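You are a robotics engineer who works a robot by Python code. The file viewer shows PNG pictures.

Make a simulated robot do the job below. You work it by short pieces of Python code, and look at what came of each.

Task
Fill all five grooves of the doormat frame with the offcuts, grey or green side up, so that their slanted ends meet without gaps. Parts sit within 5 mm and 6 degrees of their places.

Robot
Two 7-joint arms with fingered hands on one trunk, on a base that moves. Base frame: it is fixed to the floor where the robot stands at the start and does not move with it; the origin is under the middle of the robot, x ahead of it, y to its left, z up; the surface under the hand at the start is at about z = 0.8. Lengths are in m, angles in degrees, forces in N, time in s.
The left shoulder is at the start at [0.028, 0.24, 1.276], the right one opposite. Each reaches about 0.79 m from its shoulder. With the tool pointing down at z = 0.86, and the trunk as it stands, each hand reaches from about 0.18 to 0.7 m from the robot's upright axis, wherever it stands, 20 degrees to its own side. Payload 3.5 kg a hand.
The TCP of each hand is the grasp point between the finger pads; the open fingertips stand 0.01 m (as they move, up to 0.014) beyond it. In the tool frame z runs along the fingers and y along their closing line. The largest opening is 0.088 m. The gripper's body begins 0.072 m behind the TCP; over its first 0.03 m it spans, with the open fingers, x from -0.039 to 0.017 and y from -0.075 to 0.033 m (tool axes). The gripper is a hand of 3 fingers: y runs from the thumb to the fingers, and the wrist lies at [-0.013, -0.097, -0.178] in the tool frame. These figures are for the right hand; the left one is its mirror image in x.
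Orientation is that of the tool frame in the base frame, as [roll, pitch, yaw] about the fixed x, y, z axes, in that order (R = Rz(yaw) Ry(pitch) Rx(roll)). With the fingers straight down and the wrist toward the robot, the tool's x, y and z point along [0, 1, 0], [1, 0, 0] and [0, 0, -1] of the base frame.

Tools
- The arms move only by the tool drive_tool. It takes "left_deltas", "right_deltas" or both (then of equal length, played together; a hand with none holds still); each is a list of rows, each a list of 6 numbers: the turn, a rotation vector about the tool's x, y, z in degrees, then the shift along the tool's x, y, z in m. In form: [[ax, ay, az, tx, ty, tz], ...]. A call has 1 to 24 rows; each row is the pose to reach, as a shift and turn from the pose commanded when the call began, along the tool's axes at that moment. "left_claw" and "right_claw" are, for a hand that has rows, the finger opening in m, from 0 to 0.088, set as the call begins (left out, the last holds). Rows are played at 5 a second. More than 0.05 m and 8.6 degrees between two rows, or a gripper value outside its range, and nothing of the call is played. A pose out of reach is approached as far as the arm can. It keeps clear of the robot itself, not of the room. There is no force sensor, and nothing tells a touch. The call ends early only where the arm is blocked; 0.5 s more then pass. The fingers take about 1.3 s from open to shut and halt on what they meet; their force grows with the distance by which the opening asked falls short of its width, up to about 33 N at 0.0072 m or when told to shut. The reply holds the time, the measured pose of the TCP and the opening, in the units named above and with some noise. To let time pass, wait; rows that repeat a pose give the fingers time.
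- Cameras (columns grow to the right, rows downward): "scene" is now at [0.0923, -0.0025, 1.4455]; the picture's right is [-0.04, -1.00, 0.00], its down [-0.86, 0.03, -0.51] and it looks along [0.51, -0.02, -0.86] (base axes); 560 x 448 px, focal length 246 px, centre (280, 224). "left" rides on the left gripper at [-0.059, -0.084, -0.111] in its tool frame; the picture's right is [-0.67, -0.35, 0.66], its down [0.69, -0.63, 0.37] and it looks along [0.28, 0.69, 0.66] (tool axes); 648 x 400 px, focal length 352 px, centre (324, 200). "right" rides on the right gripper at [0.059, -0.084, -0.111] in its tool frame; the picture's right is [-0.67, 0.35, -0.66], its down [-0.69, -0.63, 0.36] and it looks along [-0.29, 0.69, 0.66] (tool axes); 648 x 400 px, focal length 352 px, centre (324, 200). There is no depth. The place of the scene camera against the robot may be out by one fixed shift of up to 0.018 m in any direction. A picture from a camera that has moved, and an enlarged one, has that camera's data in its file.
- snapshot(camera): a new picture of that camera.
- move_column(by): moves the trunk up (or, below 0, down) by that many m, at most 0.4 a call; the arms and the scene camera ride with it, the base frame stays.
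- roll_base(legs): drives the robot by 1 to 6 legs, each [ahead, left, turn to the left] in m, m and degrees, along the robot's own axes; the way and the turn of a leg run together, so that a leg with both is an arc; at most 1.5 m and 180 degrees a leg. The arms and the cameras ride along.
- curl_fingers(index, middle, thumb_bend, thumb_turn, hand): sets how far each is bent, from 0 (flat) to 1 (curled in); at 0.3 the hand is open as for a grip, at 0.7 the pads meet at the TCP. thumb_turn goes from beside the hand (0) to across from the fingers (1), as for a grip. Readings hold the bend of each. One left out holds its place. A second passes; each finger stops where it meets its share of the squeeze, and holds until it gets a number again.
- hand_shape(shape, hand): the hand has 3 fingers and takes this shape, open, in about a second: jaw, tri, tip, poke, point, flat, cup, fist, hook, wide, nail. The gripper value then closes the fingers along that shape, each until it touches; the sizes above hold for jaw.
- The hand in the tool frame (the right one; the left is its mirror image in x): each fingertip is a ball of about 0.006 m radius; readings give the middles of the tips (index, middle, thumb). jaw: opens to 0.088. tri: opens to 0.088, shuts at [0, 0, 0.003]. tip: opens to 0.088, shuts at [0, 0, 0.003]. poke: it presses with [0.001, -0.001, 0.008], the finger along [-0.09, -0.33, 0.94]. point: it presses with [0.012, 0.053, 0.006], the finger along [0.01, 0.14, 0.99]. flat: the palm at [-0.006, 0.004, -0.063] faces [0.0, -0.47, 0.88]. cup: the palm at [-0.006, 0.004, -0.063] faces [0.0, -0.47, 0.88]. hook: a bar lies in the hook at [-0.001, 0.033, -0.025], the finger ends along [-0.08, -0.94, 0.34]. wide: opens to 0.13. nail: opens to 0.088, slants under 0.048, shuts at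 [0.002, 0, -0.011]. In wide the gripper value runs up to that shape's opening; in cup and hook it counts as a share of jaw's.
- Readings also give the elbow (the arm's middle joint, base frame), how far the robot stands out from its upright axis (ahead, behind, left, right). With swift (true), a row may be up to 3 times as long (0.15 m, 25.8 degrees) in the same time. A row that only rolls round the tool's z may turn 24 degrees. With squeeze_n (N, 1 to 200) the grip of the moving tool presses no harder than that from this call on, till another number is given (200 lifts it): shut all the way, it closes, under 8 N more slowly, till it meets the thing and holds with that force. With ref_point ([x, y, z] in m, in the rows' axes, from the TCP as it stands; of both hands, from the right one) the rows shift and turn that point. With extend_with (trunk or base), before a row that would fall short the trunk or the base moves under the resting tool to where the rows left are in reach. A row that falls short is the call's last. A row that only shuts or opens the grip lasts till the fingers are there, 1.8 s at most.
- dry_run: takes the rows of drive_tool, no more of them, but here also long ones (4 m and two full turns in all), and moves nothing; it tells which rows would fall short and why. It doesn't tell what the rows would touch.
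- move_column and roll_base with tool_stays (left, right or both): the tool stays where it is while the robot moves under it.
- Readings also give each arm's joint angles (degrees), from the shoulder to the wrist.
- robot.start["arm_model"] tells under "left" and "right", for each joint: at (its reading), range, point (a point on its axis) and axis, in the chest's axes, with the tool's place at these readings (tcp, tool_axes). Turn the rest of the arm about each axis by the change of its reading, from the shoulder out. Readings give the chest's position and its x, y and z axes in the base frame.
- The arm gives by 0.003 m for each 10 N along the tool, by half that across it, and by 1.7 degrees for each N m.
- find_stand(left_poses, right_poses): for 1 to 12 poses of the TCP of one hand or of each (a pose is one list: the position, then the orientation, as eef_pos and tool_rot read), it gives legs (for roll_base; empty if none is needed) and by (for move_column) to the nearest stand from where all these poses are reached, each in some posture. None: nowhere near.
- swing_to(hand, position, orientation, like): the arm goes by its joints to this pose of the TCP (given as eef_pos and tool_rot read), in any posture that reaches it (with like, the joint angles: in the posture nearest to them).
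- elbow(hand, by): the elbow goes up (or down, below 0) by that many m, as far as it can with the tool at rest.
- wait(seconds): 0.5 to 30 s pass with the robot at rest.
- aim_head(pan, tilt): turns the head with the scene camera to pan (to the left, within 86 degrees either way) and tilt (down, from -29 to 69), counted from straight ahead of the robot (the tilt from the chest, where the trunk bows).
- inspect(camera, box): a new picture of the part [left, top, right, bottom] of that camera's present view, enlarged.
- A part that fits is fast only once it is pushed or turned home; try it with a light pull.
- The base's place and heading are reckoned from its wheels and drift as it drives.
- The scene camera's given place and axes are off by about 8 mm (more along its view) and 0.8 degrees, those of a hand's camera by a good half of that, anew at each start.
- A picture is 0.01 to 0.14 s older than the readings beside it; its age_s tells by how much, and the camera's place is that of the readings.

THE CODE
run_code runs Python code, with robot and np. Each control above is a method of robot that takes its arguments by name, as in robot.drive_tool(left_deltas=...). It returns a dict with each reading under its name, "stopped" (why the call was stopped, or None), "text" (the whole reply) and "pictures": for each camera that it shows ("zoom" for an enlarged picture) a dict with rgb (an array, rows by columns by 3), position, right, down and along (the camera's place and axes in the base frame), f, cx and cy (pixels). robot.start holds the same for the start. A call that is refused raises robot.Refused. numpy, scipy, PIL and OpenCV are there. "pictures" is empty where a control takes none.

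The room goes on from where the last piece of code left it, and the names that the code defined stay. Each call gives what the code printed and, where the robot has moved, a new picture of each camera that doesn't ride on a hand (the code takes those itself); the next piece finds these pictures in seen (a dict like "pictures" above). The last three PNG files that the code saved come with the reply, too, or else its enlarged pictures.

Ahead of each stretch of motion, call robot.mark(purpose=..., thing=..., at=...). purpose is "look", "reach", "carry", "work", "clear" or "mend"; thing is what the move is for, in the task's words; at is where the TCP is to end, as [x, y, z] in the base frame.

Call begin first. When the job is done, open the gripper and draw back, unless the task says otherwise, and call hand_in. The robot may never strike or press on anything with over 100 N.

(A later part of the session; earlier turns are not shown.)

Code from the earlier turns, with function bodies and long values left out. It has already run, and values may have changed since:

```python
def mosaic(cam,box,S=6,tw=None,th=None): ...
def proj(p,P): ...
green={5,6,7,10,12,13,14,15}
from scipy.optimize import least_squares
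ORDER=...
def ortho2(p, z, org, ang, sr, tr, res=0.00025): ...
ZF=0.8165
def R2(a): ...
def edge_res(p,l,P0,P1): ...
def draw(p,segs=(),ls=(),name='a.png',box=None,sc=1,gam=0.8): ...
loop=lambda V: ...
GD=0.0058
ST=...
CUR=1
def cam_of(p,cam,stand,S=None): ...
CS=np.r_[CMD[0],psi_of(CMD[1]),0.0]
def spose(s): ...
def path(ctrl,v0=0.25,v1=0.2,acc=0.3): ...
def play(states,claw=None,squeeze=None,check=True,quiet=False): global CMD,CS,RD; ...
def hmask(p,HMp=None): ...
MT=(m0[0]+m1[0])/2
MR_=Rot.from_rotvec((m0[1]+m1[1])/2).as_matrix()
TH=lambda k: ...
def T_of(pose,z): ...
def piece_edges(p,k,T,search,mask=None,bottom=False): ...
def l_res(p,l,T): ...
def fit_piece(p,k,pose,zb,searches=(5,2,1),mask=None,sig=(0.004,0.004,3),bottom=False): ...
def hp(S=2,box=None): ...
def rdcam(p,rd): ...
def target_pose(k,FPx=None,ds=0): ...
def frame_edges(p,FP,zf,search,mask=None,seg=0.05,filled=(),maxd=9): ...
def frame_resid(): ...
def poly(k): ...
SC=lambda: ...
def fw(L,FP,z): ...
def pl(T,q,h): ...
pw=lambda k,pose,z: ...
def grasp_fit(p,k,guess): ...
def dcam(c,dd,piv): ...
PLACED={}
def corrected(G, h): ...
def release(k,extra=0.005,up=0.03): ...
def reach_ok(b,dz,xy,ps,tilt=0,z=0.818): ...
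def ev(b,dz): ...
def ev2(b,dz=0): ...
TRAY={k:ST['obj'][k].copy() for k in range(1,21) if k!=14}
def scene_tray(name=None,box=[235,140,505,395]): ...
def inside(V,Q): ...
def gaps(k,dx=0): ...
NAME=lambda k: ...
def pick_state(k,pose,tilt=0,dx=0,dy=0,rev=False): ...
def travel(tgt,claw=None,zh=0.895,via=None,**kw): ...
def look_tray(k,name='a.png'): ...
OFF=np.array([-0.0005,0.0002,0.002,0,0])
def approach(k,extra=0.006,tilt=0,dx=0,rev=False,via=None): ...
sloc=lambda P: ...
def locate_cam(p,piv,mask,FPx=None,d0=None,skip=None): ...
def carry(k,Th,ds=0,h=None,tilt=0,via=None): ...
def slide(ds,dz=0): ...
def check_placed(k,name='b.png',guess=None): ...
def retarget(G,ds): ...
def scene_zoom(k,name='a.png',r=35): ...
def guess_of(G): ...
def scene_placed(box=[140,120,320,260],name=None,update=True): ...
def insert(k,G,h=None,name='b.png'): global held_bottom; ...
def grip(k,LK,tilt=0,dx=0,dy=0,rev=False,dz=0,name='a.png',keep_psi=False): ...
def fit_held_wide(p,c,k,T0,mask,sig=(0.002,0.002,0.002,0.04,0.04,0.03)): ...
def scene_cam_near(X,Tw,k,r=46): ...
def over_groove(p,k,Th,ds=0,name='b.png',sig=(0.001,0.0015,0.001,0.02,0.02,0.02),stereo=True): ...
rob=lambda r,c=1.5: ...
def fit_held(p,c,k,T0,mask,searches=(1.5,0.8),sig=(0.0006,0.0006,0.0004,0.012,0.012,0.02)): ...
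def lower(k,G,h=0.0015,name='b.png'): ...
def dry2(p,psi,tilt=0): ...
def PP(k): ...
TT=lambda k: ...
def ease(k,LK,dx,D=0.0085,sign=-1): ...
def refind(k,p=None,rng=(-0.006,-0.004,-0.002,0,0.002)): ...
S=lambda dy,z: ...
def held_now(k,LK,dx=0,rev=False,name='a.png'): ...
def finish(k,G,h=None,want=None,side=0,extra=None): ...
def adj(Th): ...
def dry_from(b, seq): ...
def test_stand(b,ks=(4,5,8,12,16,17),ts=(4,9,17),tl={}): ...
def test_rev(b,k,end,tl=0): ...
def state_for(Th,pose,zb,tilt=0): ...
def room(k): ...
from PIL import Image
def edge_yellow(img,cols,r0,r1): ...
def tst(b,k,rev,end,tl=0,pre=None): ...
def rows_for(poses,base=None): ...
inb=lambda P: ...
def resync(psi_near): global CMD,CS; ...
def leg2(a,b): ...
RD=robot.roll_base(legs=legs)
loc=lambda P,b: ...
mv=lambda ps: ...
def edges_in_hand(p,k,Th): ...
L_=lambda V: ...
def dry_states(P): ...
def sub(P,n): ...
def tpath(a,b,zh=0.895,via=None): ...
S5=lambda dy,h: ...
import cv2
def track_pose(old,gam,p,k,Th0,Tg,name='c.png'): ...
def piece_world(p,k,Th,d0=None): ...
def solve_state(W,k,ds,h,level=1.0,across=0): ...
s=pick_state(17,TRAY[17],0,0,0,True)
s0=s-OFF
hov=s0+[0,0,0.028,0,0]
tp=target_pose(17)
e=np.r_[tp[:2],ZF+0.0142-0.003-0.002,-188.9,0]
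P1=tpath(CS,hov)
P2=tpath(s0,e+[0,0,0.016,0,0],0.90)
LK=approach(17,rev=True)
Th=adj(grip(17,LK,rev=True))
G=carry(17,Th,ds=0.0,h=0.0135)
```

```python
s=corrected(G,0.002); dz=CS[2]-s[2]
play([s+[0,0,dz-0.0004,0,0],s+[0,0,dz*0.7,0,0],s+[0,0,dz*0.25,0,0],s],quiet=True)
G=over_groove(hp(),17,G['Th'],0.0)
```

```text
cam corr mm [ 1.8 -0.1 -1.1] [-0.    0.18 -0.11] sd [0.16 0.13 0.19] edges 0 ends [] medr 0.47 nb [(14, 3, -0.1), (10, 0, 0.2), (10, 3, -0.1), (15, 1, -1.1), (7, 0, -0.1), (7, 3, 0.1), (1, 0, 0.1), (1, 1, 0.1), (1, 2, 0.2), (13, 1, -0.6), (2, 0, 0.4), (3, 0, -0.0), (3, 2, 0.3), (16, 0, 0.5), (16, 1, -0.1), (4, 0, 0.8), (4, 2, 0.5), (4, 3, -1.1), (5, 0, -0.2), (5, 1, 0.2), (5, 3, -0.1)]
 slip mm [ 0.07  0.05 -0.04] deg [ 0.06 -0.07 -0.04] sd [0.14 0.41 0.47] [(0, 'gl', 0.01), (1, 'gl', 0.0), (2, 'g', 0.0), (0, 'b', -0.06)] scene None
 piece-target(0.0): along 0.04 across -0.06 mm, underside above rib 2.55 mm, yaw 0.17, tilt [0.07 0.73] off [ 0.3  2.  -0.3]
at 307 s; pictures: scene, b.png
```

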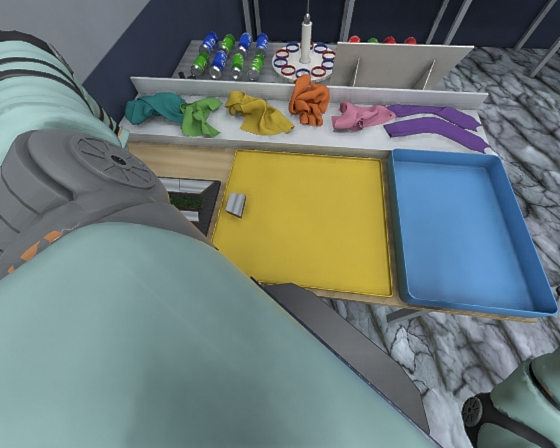

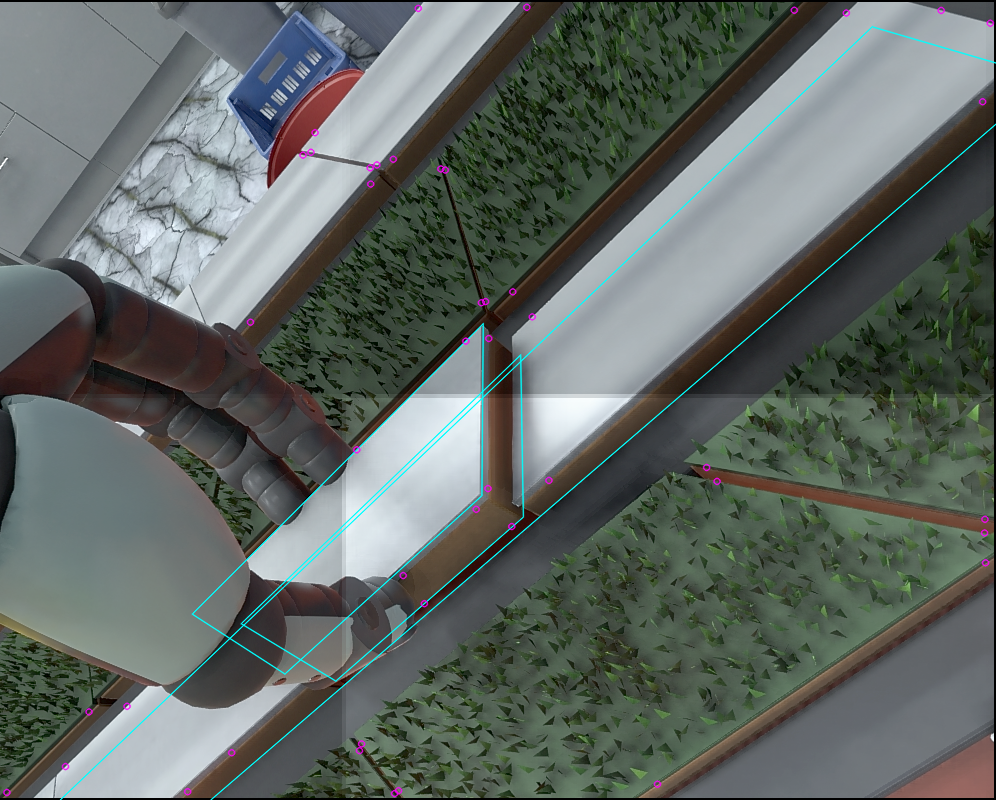

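```python
G['err'][3]*=0.6
finish(17,G)
```

```text
cam corr mm [-0.5 -0.2 -1.3] [ 0.03  0.1  -0.17] sd [0.2  0.14 0.22] edges 0 ends [] medr 0.53 nb [(14, 3, -0.1), (10, 0, 0.2), (10, 3, -0.1), (15, 0, 0.1), (15, 1, -1.0), (7, 0, -0.3), (7, 3, 0.2), (1, 0, 0.0), (1, 2, 0.3), (13, 1, -0.7), (2, 0, 0.4), (3, 0, 0.1), (3, 2, 0.2), (16, 0, 0.5), (16, 1, 0.1), (16, 3, 0.0), (4, 0, 0.8), (4, 2, 0.5), (4, 3, -1.3), (5, 0, -0.2), (5, 1, 0.3), (5, 3, -0.1)]
 slip mm [-1.95 -0.09  0.11] deg [0.01 0.25 0.21] sd [0.15 0.62 0.67] [(0, 'gl', 0.0), (1, 'gl', -0.0), (2, 'g', -0.0)] scene None
 piece-target(0.0): along -2.82 across 0.17 mm, underside above rib -2.93 mm, yaw 0.32, tilt [-0.23  0.67] off [-0.1  1.2 -0. ]
t 309.5 at [0.5294, 0.3835, 0.8588] err mm [-0.1  0.1  1.6] deg [-0.    0.    0.33] open 0.0338 q [38.6, 93.1, -118.4, 68.2, -56.1, 73.0, -37.4] elb [0.4788, 0.284, 1.2774] chest z 1.2713
 cam corr mm [ 1.   1.3 -1.9] [ 0.03  0.15 -0.1 ] sd [0.13 0.13 0.18] edges 0 ends [] medr 0.43 nb [(14, 3, -0.1), (10, 0, 0.2), (10, 1, 0.3), (10, 3, -0.0), (15, 0, -0.1), (15, 1, -1.0), (15, 3, 0.8), (7, 0, -0.2), (7, 3, 0.1), (1, 0, -0.0), (1, 1, -0.0), (1, 2, 0.2), (1, 3, -0.0), (13, 1, -0.4), (2, 0, 0.4), (2, 3, 0.1), (3, 0, 0.1), (3, 2, -0.0), (3, 3, -0.1), (16, 0, 0.6), (16, 1, -0.2), (4, 0, 0.8), (4, 1, 0.2), (4, 2, 0.2), (4, 3, -0.7), (5, 0, -0.3), (5, 1, 0.2), (5, 3, -0.1)]
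 PLACED 17 along/across mm [-2.77 -0.4 ] dz 0.06 yaw 0.08 [(0, 'gl', [0.02, 0.09]), (1, 'gl', [0.0, -0.0]), (2, 'g', [0.06, 0.03])]
at 310 s; pictures: scene, c.png
```

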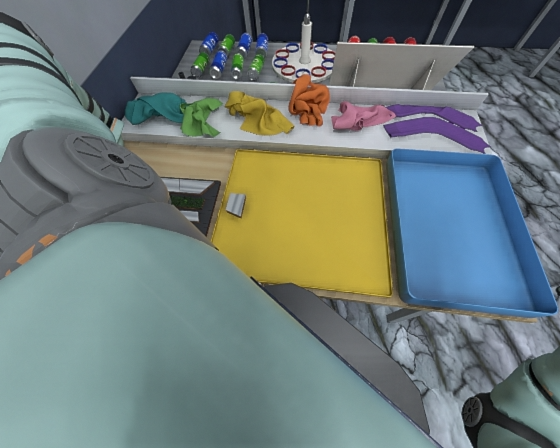

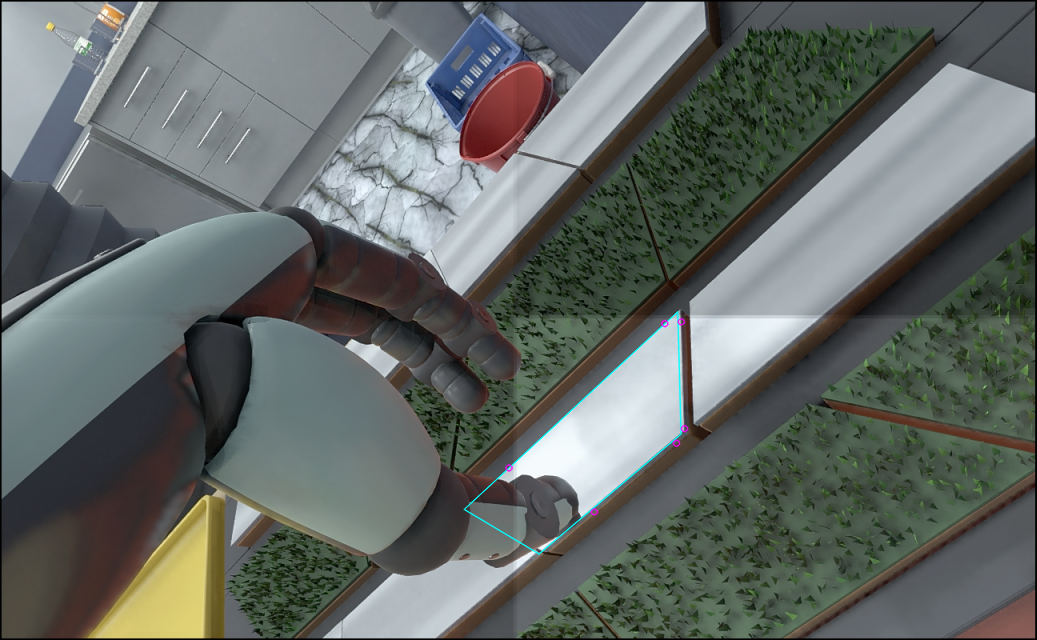

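```python
z=mosaic('left',[300,170,480,370],S=6); z=rdcam(z,RD); p=hp()
cc,E,d=locate_cam(p,p['tool'][0],hmask(p),d0=np.r_[0.001,0.0013,-0.0019,0,0,0],skip=17)
cz=dcam(cam_of(z,1,CUR),d,p['tool'][0])
draw(cz,loop(pw(17,target_pose(17),ZF-GD+TH(17)))+loop(pw(1,PLACED[1],ZF-GD+TH(1))),[],'a.png',gam=0.55)
Image.fromarray((255*(z['rgb']/255.)**0.55).astype('uint8')).save('b.png')
```

```text
cam corr mm [ 1.   1.4 -2. ] [ 0.03  0.17 -0.1 ] sd [0.13 0.13 0.18] edges 0 ends [] medr 0.46 nb [(14, 3, -0.1), (10, 0, 0.2), (10, 1, 0.3), (10, 3, -0.1), (15, 0, -0.0), (15, 1, -1.0), (15, 3, 0.8), (7, 0, -0.2), (7, 3, 0.0), (1, 0, -0.0), (1, 1, -0.0), (1, 2, 0.2), (1, 3, -0.1), (13, 1, -0.3), (2, 0, 0.4), (2, 3, 0.1), (12, 1, -1.9), (3, 0, 0.1), (3, 2, -0.0), (3, 3, -0.2), (16, 0, 0.6), (16, 1, -0.2), (4, 0, 0.9), (4, 1, 0.2), (4, 2, 0.1), (4, 3, -0.7), (5, 0, -0.3), (5, 1, 0.2), (5, 3, -0.2)]
at 310 s; pictures: a.png, b.png
```

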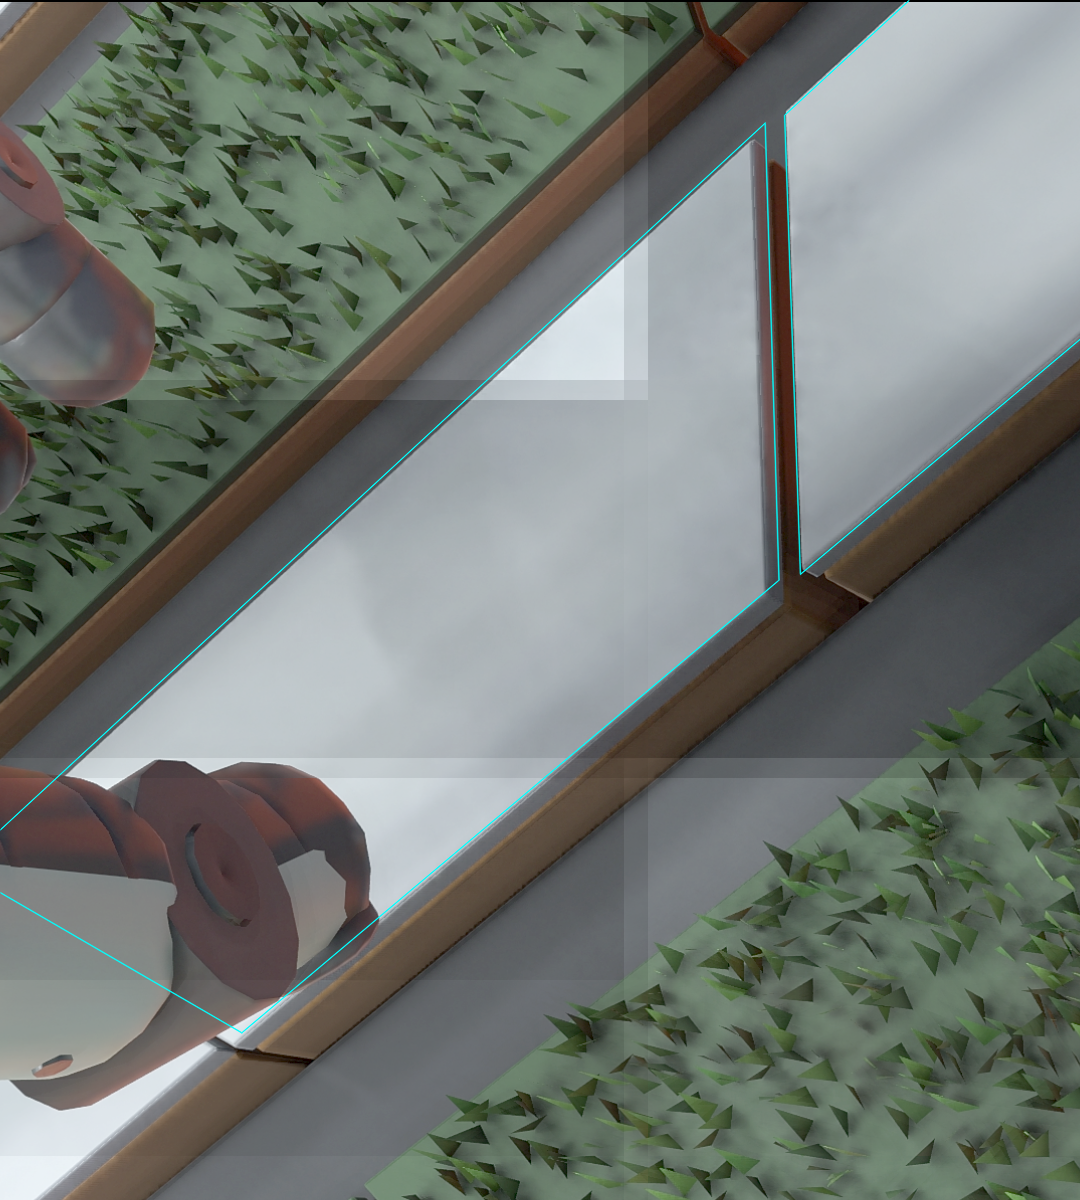

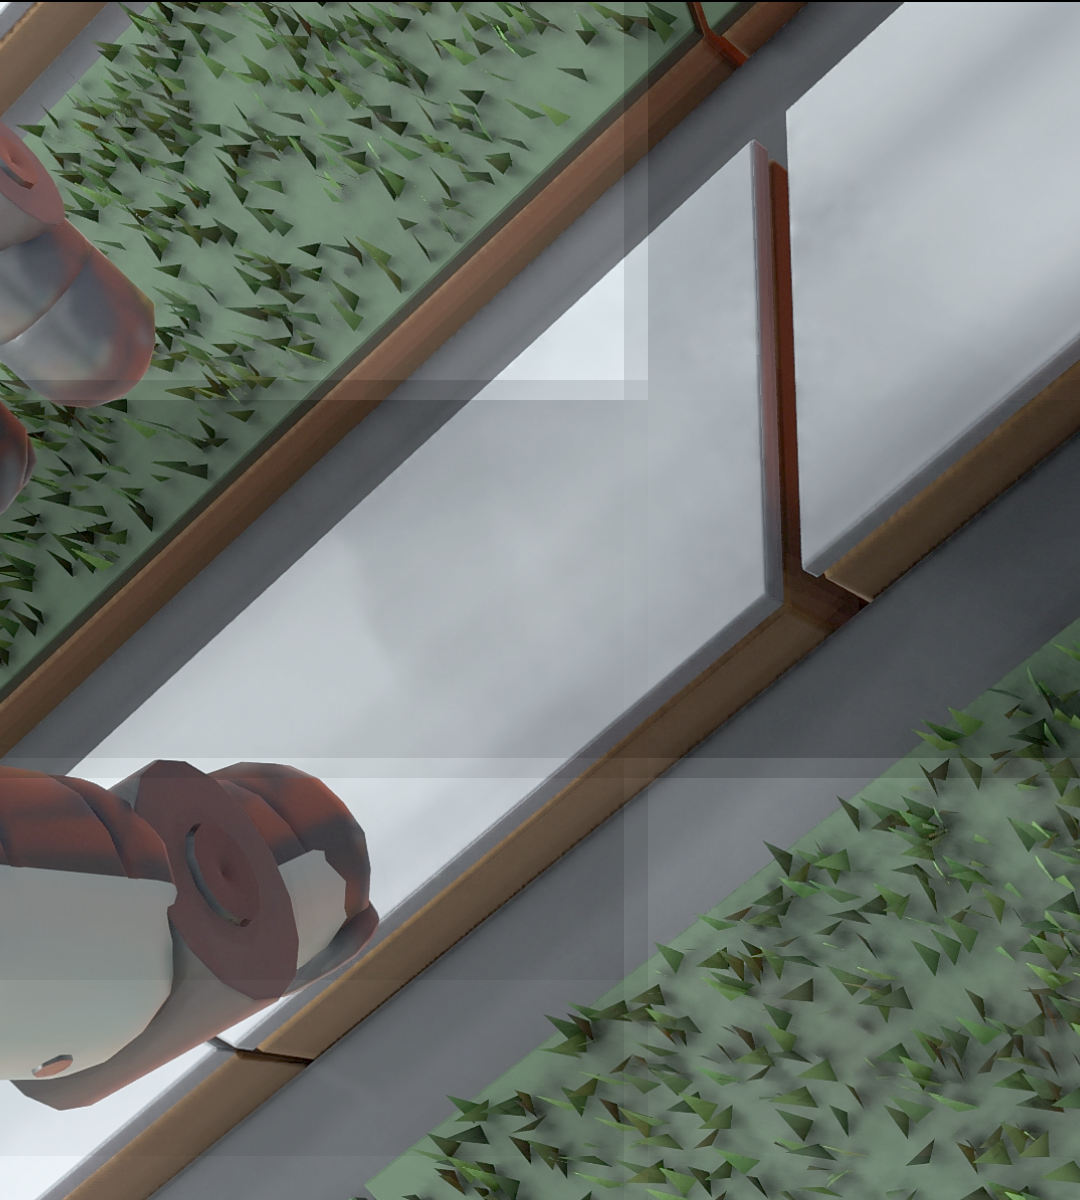

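```python
PLACED[17]=target_pose(17,ds=-0.0014); PLACED[17][:2]+=R2(PLACED[17][2])@[0,-0.0004]
s=pick_state(9,TRAY[9]); s0=s-OFF; hov=s0+[0,0,0.028,0,0]
tp=target_pose(9); e=np.r_[tp[:2],ZF+0.0142-0.003-0.001,-8.9,0]
P1=tpath(CS,hov); P2=tpath(s0,e+[0,0,0.016,0,0],0.90)
t=dry_states(np.vstack([sub(P1,10),[s0],sub(P2,12),[e]])); print(len(P1),len(P2),t)
assert t.startswith('every')
LK=approach(9)
```

```text
14 14 every row is in reach
t 312.7 at [0.5383, 0.0813, 0.8473] err mm [-0.2  0.9 -0.5] deg [-0.08  0.12  0.  ] open 0.0525 q [44.7, 93.3, -105.3, 100.5, 2.7, 24.9, 37.4] elb [0.4876, 0.2691, 1.288] chest z 1.2742
 cam corr [-0.1 -1.   1.5] [0.01 0.12 0.02] off [-0.2 -0.1  1.   0.   0. ] piece moved [ 0.   0.1 -0.2] [(0, 'g'), (2, 'gl'), (2, 'b'), (3, 'gl'), (3, 'b')] 0
at 313 s; pictures: scene, a.png
```

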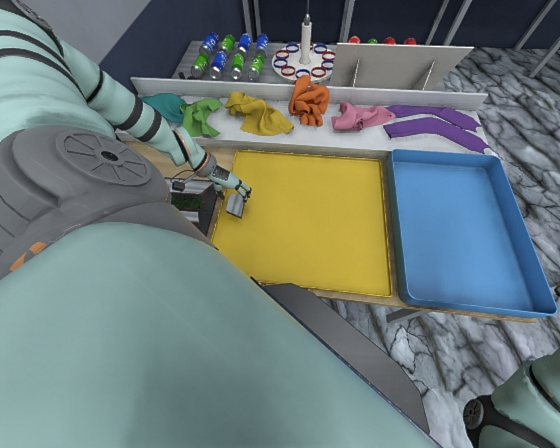

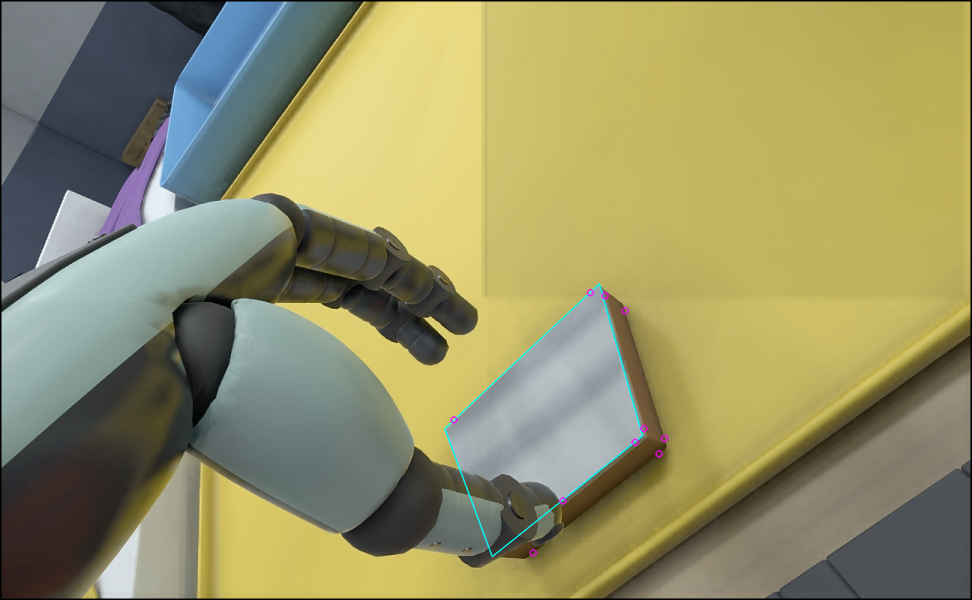

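```python
Th=adj(grip(9,LK))
G=carry(9,Th,ds=0.0002,h=0.0135)
```

```text
t 314.7 at [0.5378, 0.0809, 0.8231] err mm [-0.4  0.3  2.3] deg [-0.1   0.02  0.15] open 0.0441 q [42.4, 88.7, -105.5, 95.9, 9.1, 25.5, 30.3] elb [0.4903, 0.2616, 1.2669] chest z 1.2744
 in hand mm [ 0.2  1.8 15.6] yaw -0.32 [(0, 'g', -1.07), (2, 'gl', -0.01), (3, 'gl', 0.0)]
t 318.3 at [0.637, 0.3955, 0.8442] err mm [0.3 1.3 0.5] deg [ 0.1  -0.02 -0.12] open 0.0425 q [22.8, 94.9, -116.4, 73.0, 87.1, 39.1, 30.4] elb [0.4573, 0.3108, 1.2742] chest z 1.2739
 cam corr mm [ 1.1  0.  -0.6] [ 0.01 -0.04 -0.05] sd [0.17 0.14 0.2 ] edges 4 ends [] medr 0.12 nb [(20, 0, 0.2), (20, 1, -0.0), (20, 2, 0.0), (13, 1, -0.1), (13, 2, -0.1), (19, 0, 0.1), (19, 1, 0.1), (19, 2, -0.0), (19, 3, 0.1), (5, 3, -0.0)]
 slip mm [-0.35 -0.15 -0.31] deg [-0.67  1.22  0.57] sd [0.13 0.41 0.48] [(0, 'g', 0.0), (2, 'gl', 0.01), (3, 'gl', 0.02), (2, 'b', -0.05), (3, 'b', -0.2)] scene None
 piece-target(0.2): along -0.19 across -0.90 mm, underside above rib 12.64 mm, yaw 0.40, tilt [-1.11 -0.6 ] off [ 1.4  1.3 -0. ]
at 318 s; pictures: scene, a.png, b.png
```

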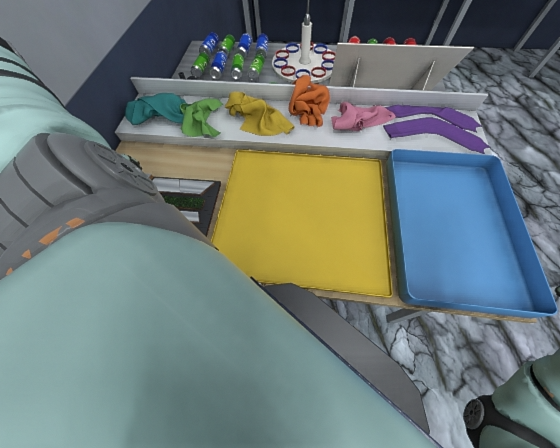

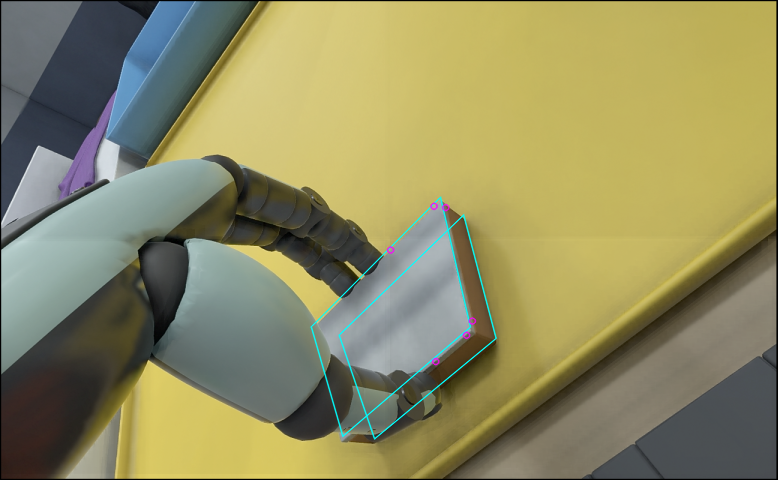

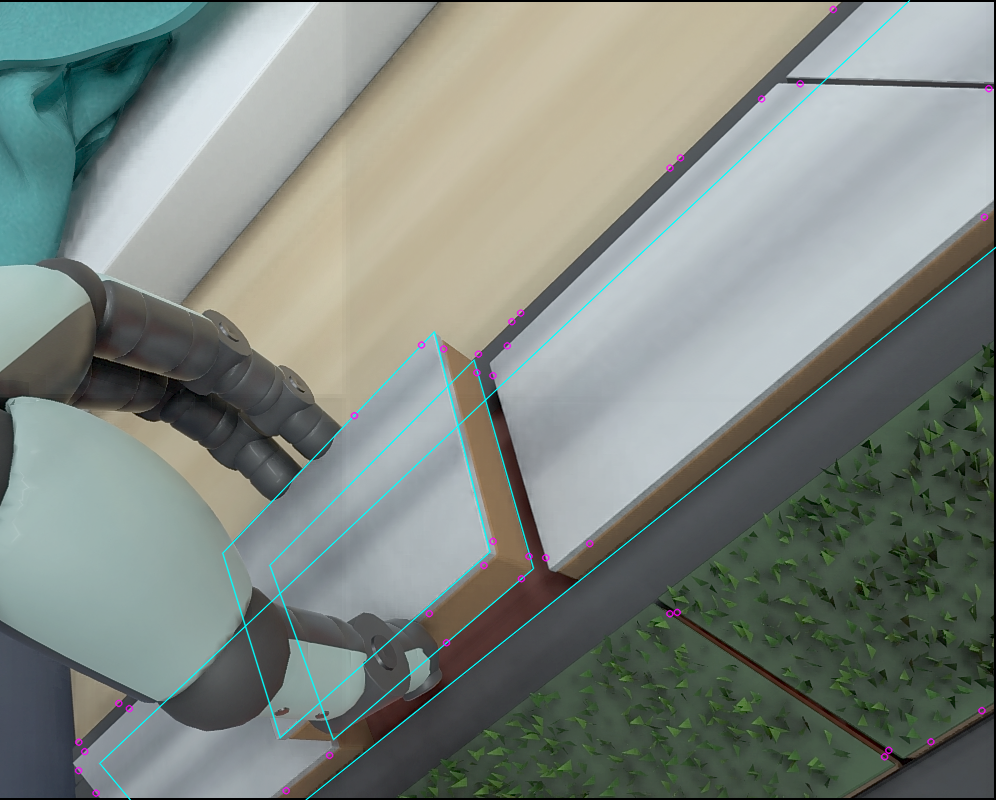

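```python
G['err'][3]*=0.7
G=lower(9,G,h=0.0022)
if abs(G['loc'][1])<0.001 and abs(G['loc'][0])<0.0011:
    G['err'][3]*=0.7; G2=insert(9,G,h=-0.0033,name='c.png')
```

```text
cam corr mm [ 2.4  0.5 -1.6] [ 0.03 -0.02 -0.11] sd [0.18 0.17 0.2 ] edges 3 ends [] medr 0.19 nb [(20, 0, 0.1), (20, 1, 0.0), (20, 2, 0.1), (13, 1, 0.0), (13, 2, -0.1), (19, 0, 0.2), (19, 2, 0.0), (19, 3, 0.1), (5, 3, -0.1)]
 slip mm [-0.11 -0.06 -0.06] deg [-0.06  0.23 -0.11] sd [0.13 0.39 0.46] [(0, 'g', -0.0), (2, 'gl', 0.0), (3, 'gl', 0.0), (2, 'b', -0.01)] scene None
 piece-target(0.2): along -0.38 across 0.39 mm, underside above rib 2.31 mm, yaw 0.22, tilt [-1.32 -0.64] off [0.9 1.1 0.1]
 cam corr mm [ 1.5 -0.1 -0.1] [ 0.01 -0.04 -0.08] sd [0.18 0.17 0.19] edges 2 ends [] medr 0.18 nb [(20, 0, 0.1), (20, 1, -0.0), (20, 2, 0.1), (13, 1, -0.0), (13, 2, -0.1), (19, 0, 0.2), (19, 2, -0.0), (19, 3, 0.1), (5, 3, -0.1)]
 slip mm [ 0.13 -0.06 -0.  ] deg [ 0.   -0.35 -0.17] sd [0.16 0.61 0.69] [(0, 'g', -0.0), (2, 'gl', -0.0), (3, 'gl', -0.0)] scene None
 piece-target(0.0): along 0.33 across -0.50 mm, underside above rib -2.36 mm, yaw 0.09, tilt [-0.89 -0.67] off [1.3 1.  1.1]
at 320 s; pictures: scene, b.png, c.png
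```

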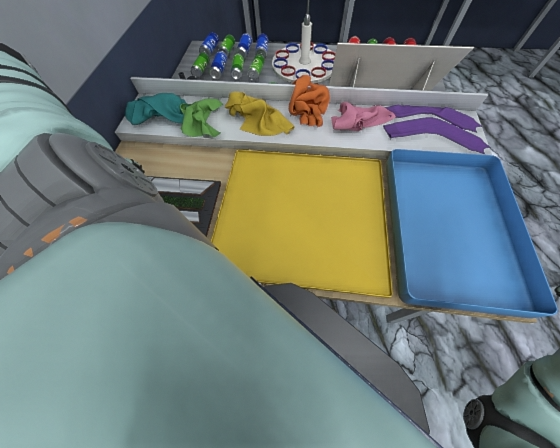

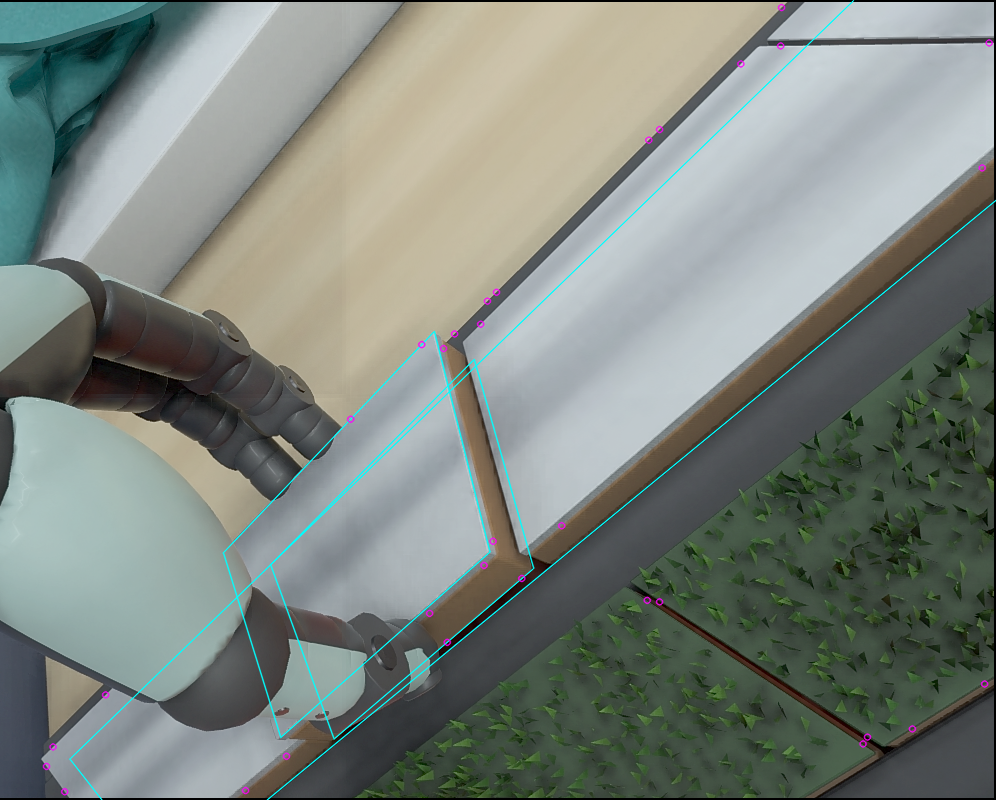

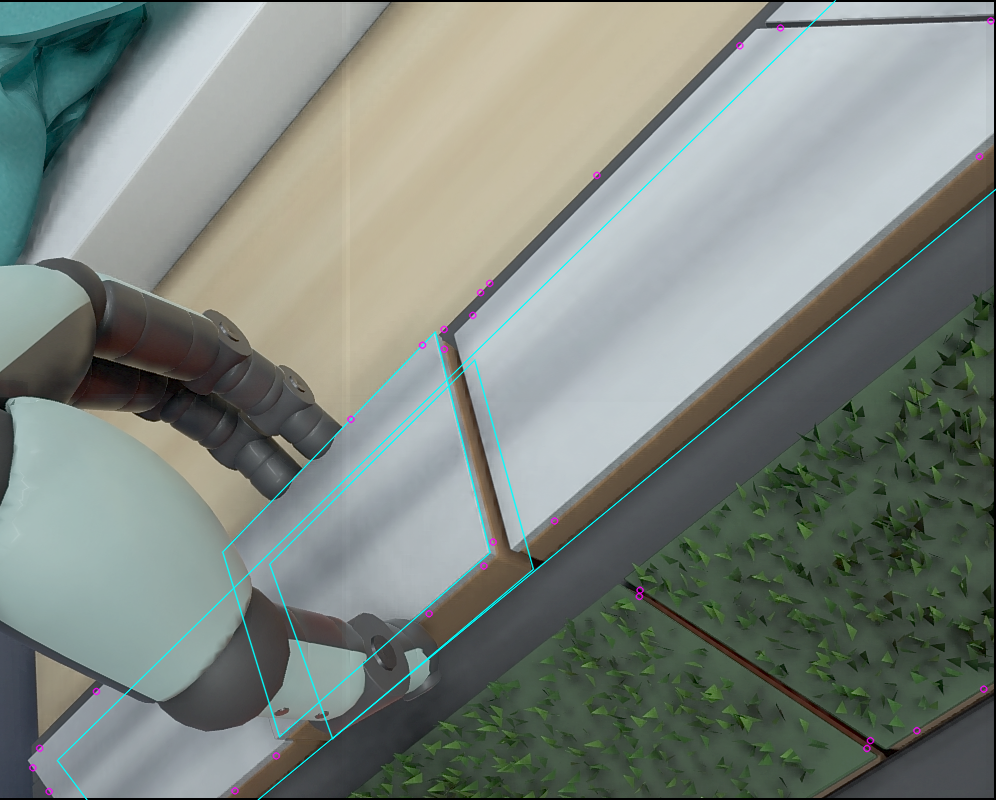

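```python
release(9,extra=0.003); p=check_placed(9,'c.png',guess=guess_of(G2))
```

```text
t 322.1 at [0.6362, 0.3946, 0.8593] err mm [-0.1 -0.3  1.7] deg [-0.1   0.02  0.02] open 0.0525 q [23.0, 97.8, -115.4, 75.5, 85.2, 38.5, 30.9] elb [0.4553, 0.3094, 1.2908] chest z 1.2739
 cam corr mm [ 1.   0.9 -1. ] [ 0.02 -0.08 -0.09] sd [0.19 0.16 0.22] edges 6 ends [] medr 0.18 nb [(20, 0, 0.1), (20, 1, 0.0), (20, 2, -0.0), (13, 1, -0.0), (13, 2, -0.2), (19, 0, 0.1), (19, 1, 0.2), (19, 2, -0.1), (19, 3, -0.1), (8, 0, 0.2), (8, 1, -1.3), (5, 3, -0.1)]
 PLACED 9 along/across mm [0.68 0.32] dz -0.07 yaw 0.09 [(0, 'g', [-0.01, 0.01]), (2, 'gl', [-0.02, 0.04]), (3, 'gl', [0.04, -0.05])]
at 322 s; pictures: scene, c.png
```

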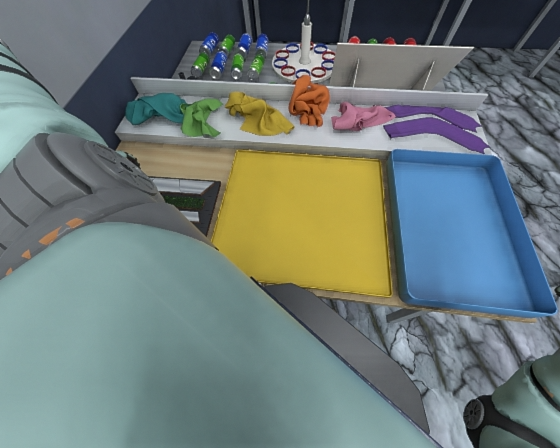

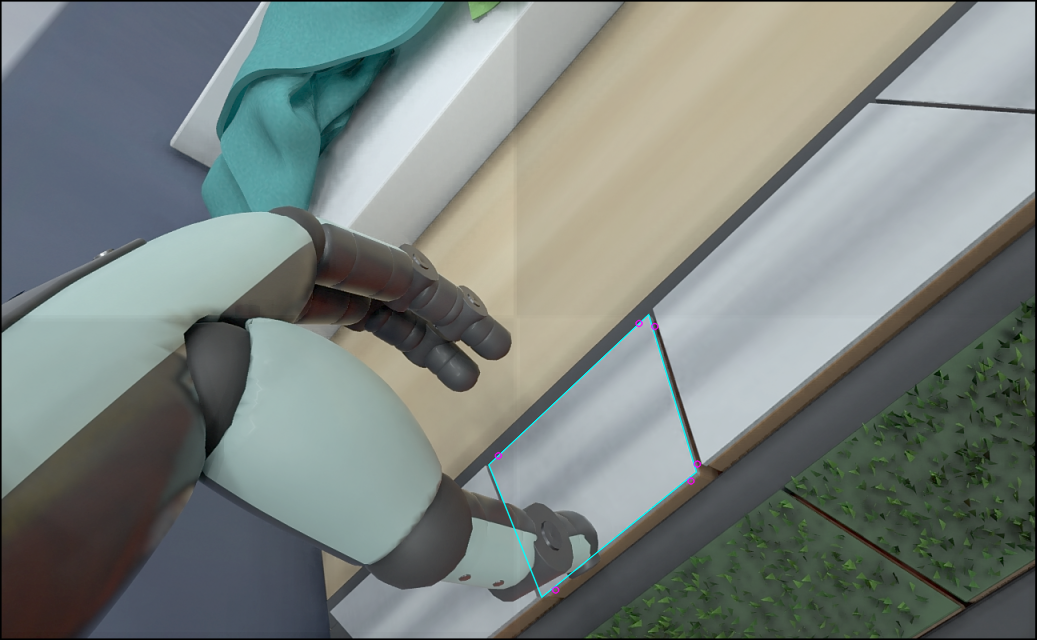

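```python
FPx=ST['obj'][0]; PTS=np.vstack([pw(k,PLACED[k],ZF+0.008) for k in PLACED]); hm=cv2.dilate(hmask(p).astype('uint8'),np.ones((41,41)))>0
res_=[]
for ps in (-50,-40,-30,-20,-9,5):
  for z in (0.98,1.02,1.06,1.10):
    for x in np.arange(0.36,0.62,0.02):
      for y in np.arange(0.26,0.50,0.02):
        P,R=spose(np.array([x,y,z,ps,0.])); B=R@MR_; c_=dict(p); c_['position']=P+R@MT; c_['right'],c_['down'],c_['along']=B.T
        u=proj(c_,PTS); ok=(u[:,0]>10)&(u[:,0]<1286)&(u[:,1]>10)&(u[:,1]<790); ui=np.clip(u.astype(int),0,[1295,799]); ok&=~hm[ui[:,1],ui[:,0]]
        smax=((np.array([P[:2],c_['position'][:2],(P+R@[0.013,-0.097,-0.178])[:2]])-FPx[:2])@R2(FPx[2]))[:,0].max()
        if smax<0.35: res_.append((ok.mean(),z,x,y,ps))
res_.sort(key=lambda r:(-r[0],r[1],abs(r[4]+9),np.hypot(r[2]-CS[0],r[3]-CS[1])))
for r in res_[:10]:
    e=np.array([r[2],r[3],r[1],r[4],0.]); P_=path([CS,CS+[0,0,0.08,0,0],e]); print(np.round(r,3),len(P_),dry_states(P_)[:120])
```

```text
[  0.975   1.1     0.36    0.48  -20.   ] 11 every row is in reach
[  0.95   1.1    0.36   0.46 -20.  ] 11 every row is in reach
[  0.938   1.06    0.36    0.48  -20.   ] 10 every row is in reach
[ 0.938  1.1    0.38   0.48  -9.   ] 10 every row is in reach
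[  0.925   1.06    0.36    0.46  -20.   ] 10 every row is in reach
[ 0.925  1.1    0.38   0.46  -9.   ] 10 every row is in reach
[ 0.925  1.1    0.36   0.42  -9.   ] 11 every row is in reach
[ 0.925  1.1    0.36   0.46  -9.   ] 11 every row is in reach
[ 0.925  1.1    0.36   0.48  -9.   ] 11 every row is in reach
[  0.925   1.1     0.42    0.48  -20.   ] 10 every row is in reach
at 322 s; pictures: scene
```

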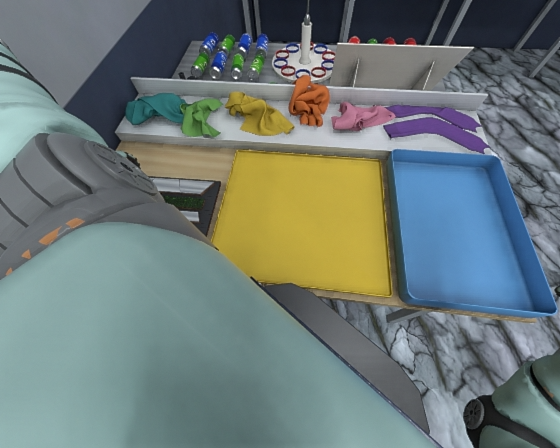

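```python
e=np.array([0.36,0.465,1.10,-20,0.])
robot.mark(purpose='clear',thing='doormat frame',at=[0.36,0.465,1.10])
play(path([CS,CS+[0,0,0.09,0,0],e],v0=0.4,v1=0.25),claw=0.088)
p=hp(S=3); c=cam_of(p,1,CUR)
Image.fromarray((255*(p['rgb']/255.)**0.7).astype('uint8')).save('a.png')
```

```text
t 324.7 at [0.3587, 0.4667, 1.1029] err mm [-1.3  1.7  2.9] deg [ 0.03 -0.22 -0.  ] open 0.0825 q [-5.3, 126.1, -138.4, 106.4, 43.6, 104.7, -7.1] elb [0.3928, 0.3027, 1.437] chest z 1.2737
at 325 s; pictures: scene, a.png
```

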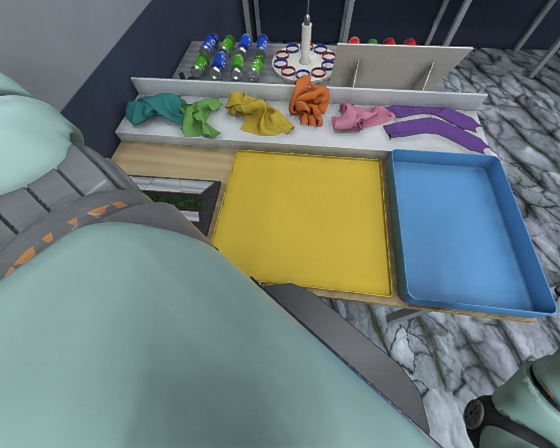

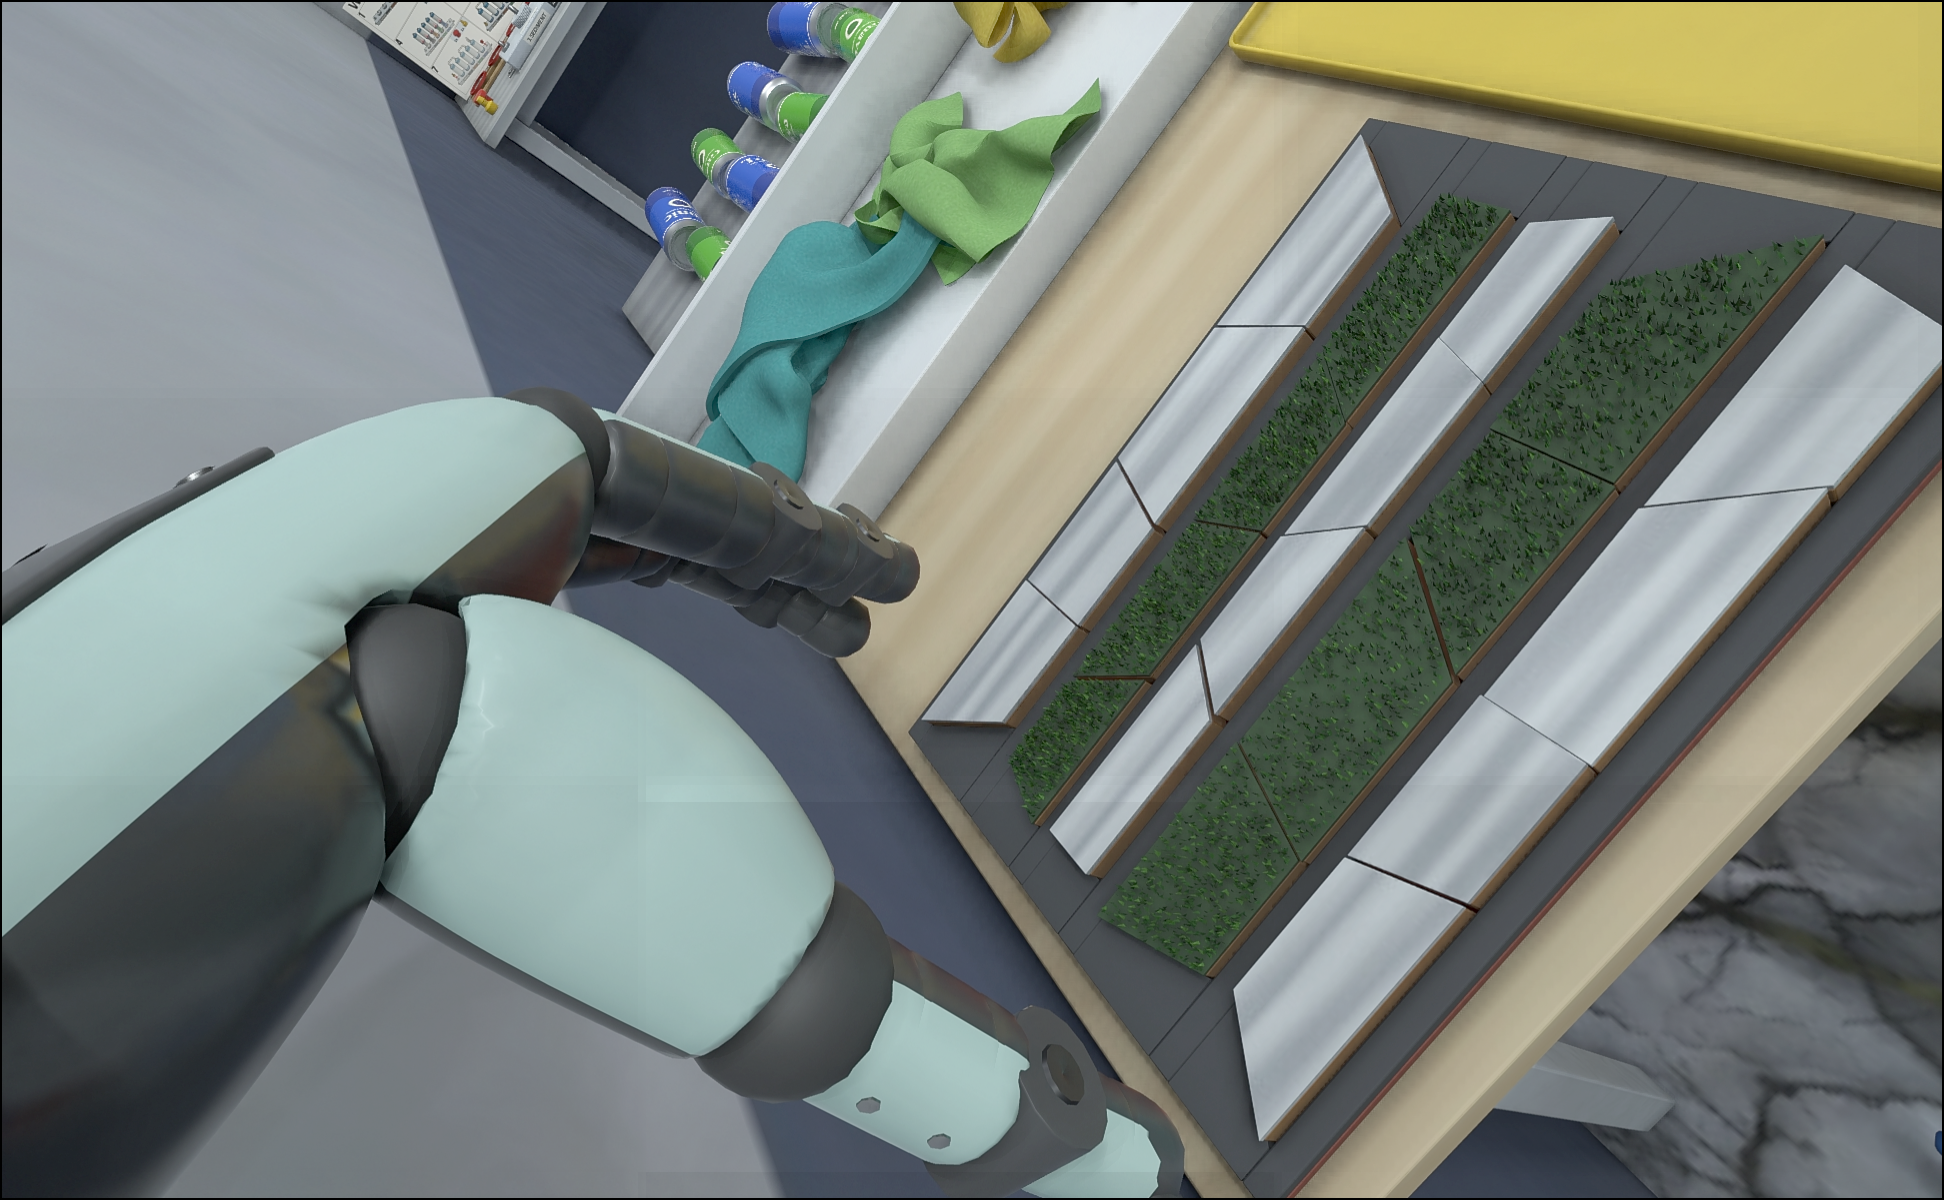

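```python
p=rdcam(mosaic('left',[290,20,648,400],S=5),RD); c=cam_of(p,1,CUR); piv=np.r_[0.52,0.36,ZF]; FPx=ST['obj'][0]; d=np.zeros(6); cc=c
for se in (5,3,1.5,0.8):
    L=[dict(l,obj=j) for j in PLACED if j not in green for l in piece_edges(cc,j,T_of(PLACED[j],ZF-GD),se) if l['i'] in (0,2) or se<4]
    E=frame_edges(cc,FPx,ZF,min(se,2),None,filled=list(PLACED),maxd=9) if se<4 else []
    def f(dd):
        c3=dcam(c,dd,piv); r=[l_res(c3,l,T_of(PLACED[l['obj']],ZF-GD))/0.5 for l in L]+[edge_res(c3,l,*fw([l['q0'],l['q1']],FPx,ZF-(GD if l['lev']=='f' else 0)))/0.2 for l in E]
        return np.concatenate(r+[dd/[.005,.005,.003,.008,.008,.008]])
    d=least_squares(f,d,loss='cauchy',x_scale=1e-3).x; cc=dcam(c,d,piv)
print(np.round(d[:3]*1e3,1),np.round(np.degrees(d[3:]),2),len(L),len(E))
for g in range(1,6):
    o=[]
    for j,_ in ORDER[g]:
        y,ls,rms=fit_piece(cc,j,PLACED[j],ZF-GD,(1.5,0.8),sig=(0.001,0.001,0.6)); tp=target_pose(j)
        o.append((j,np.round((y-tp)[:2]@R2(tp[2])*1e3,1).tolist(),round(float(y[2]-tp[2]),1),len(ls),round(float(rms),2)))
    print(g,o)
im,ss,tt=ortho2(cc,ZF+0.008,FPx[:2],FPx[2],(-0.01,0.415),(-0.01,0.31),res=0.00028)
Image.fromarray((255*(im/255.)**0.65).astype('uint8')).save('b.png')
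draw(cc,sum([loop(pw(k,target_pose(k),ZF-GD+TH(k))) for k in PLACED],[]),[],'c.png',gam=0.65,sc=0.75)
```

```text
[ 1.7 -0.2 -0.9] [-0.07 -0.3  -0.09] 43 13
1 [(8, [-1.1, -0.6], -0.0, 4, 0.46), (19, [-0.2, -0.6], 0.4, 4, 0.21), (9, [0.8, 0.5], 0.1, 4, 0.16), (20, [0.4, -0.2], -0.1, 4, 0.19)]
2 [(6, [-0.5, -0.8], 0.0, 3, 0.21), (13, [-1.0, 0.3], 0.2, 3, 0.2), (5, [-1.1, 0.6], -0.0, 4, 0.18), (14, [0.4, 0.3], -0.0, 4, 0.24)]
3 [(18, [-0.1, 0.2], 0.1, 3, 0.12), (3, [-1.6, 0.1], 0.1, 4, 0.55), (17, [-1.4, -0.3], 0.1, 4, 0.11), (1, [0.2, -0.4], -0.1, 4, 0.13)]
4 [(7, [0.0, -0.5], -0.4, 4, 0.09), (12, [-0.3, 0.3], -0.5, 4, 0.13), (15, [1.0, 0.5], -0.0, 4, 0.07), (10, [0.4, -0.5], 0.3, 4, 0.08)]
5 [(2, [-0.1, 0.1], 0.3, 3, 0.09), (11, [-0.3, 0.0], 0.5, 3, 0.08), (16, [-1.5, -0.4], 0.5, 4, 0.07), (4, [-1.6, -0.3], -0.0, 4, 0.09)]
at 325 s; pictures: b.png, c.png
```

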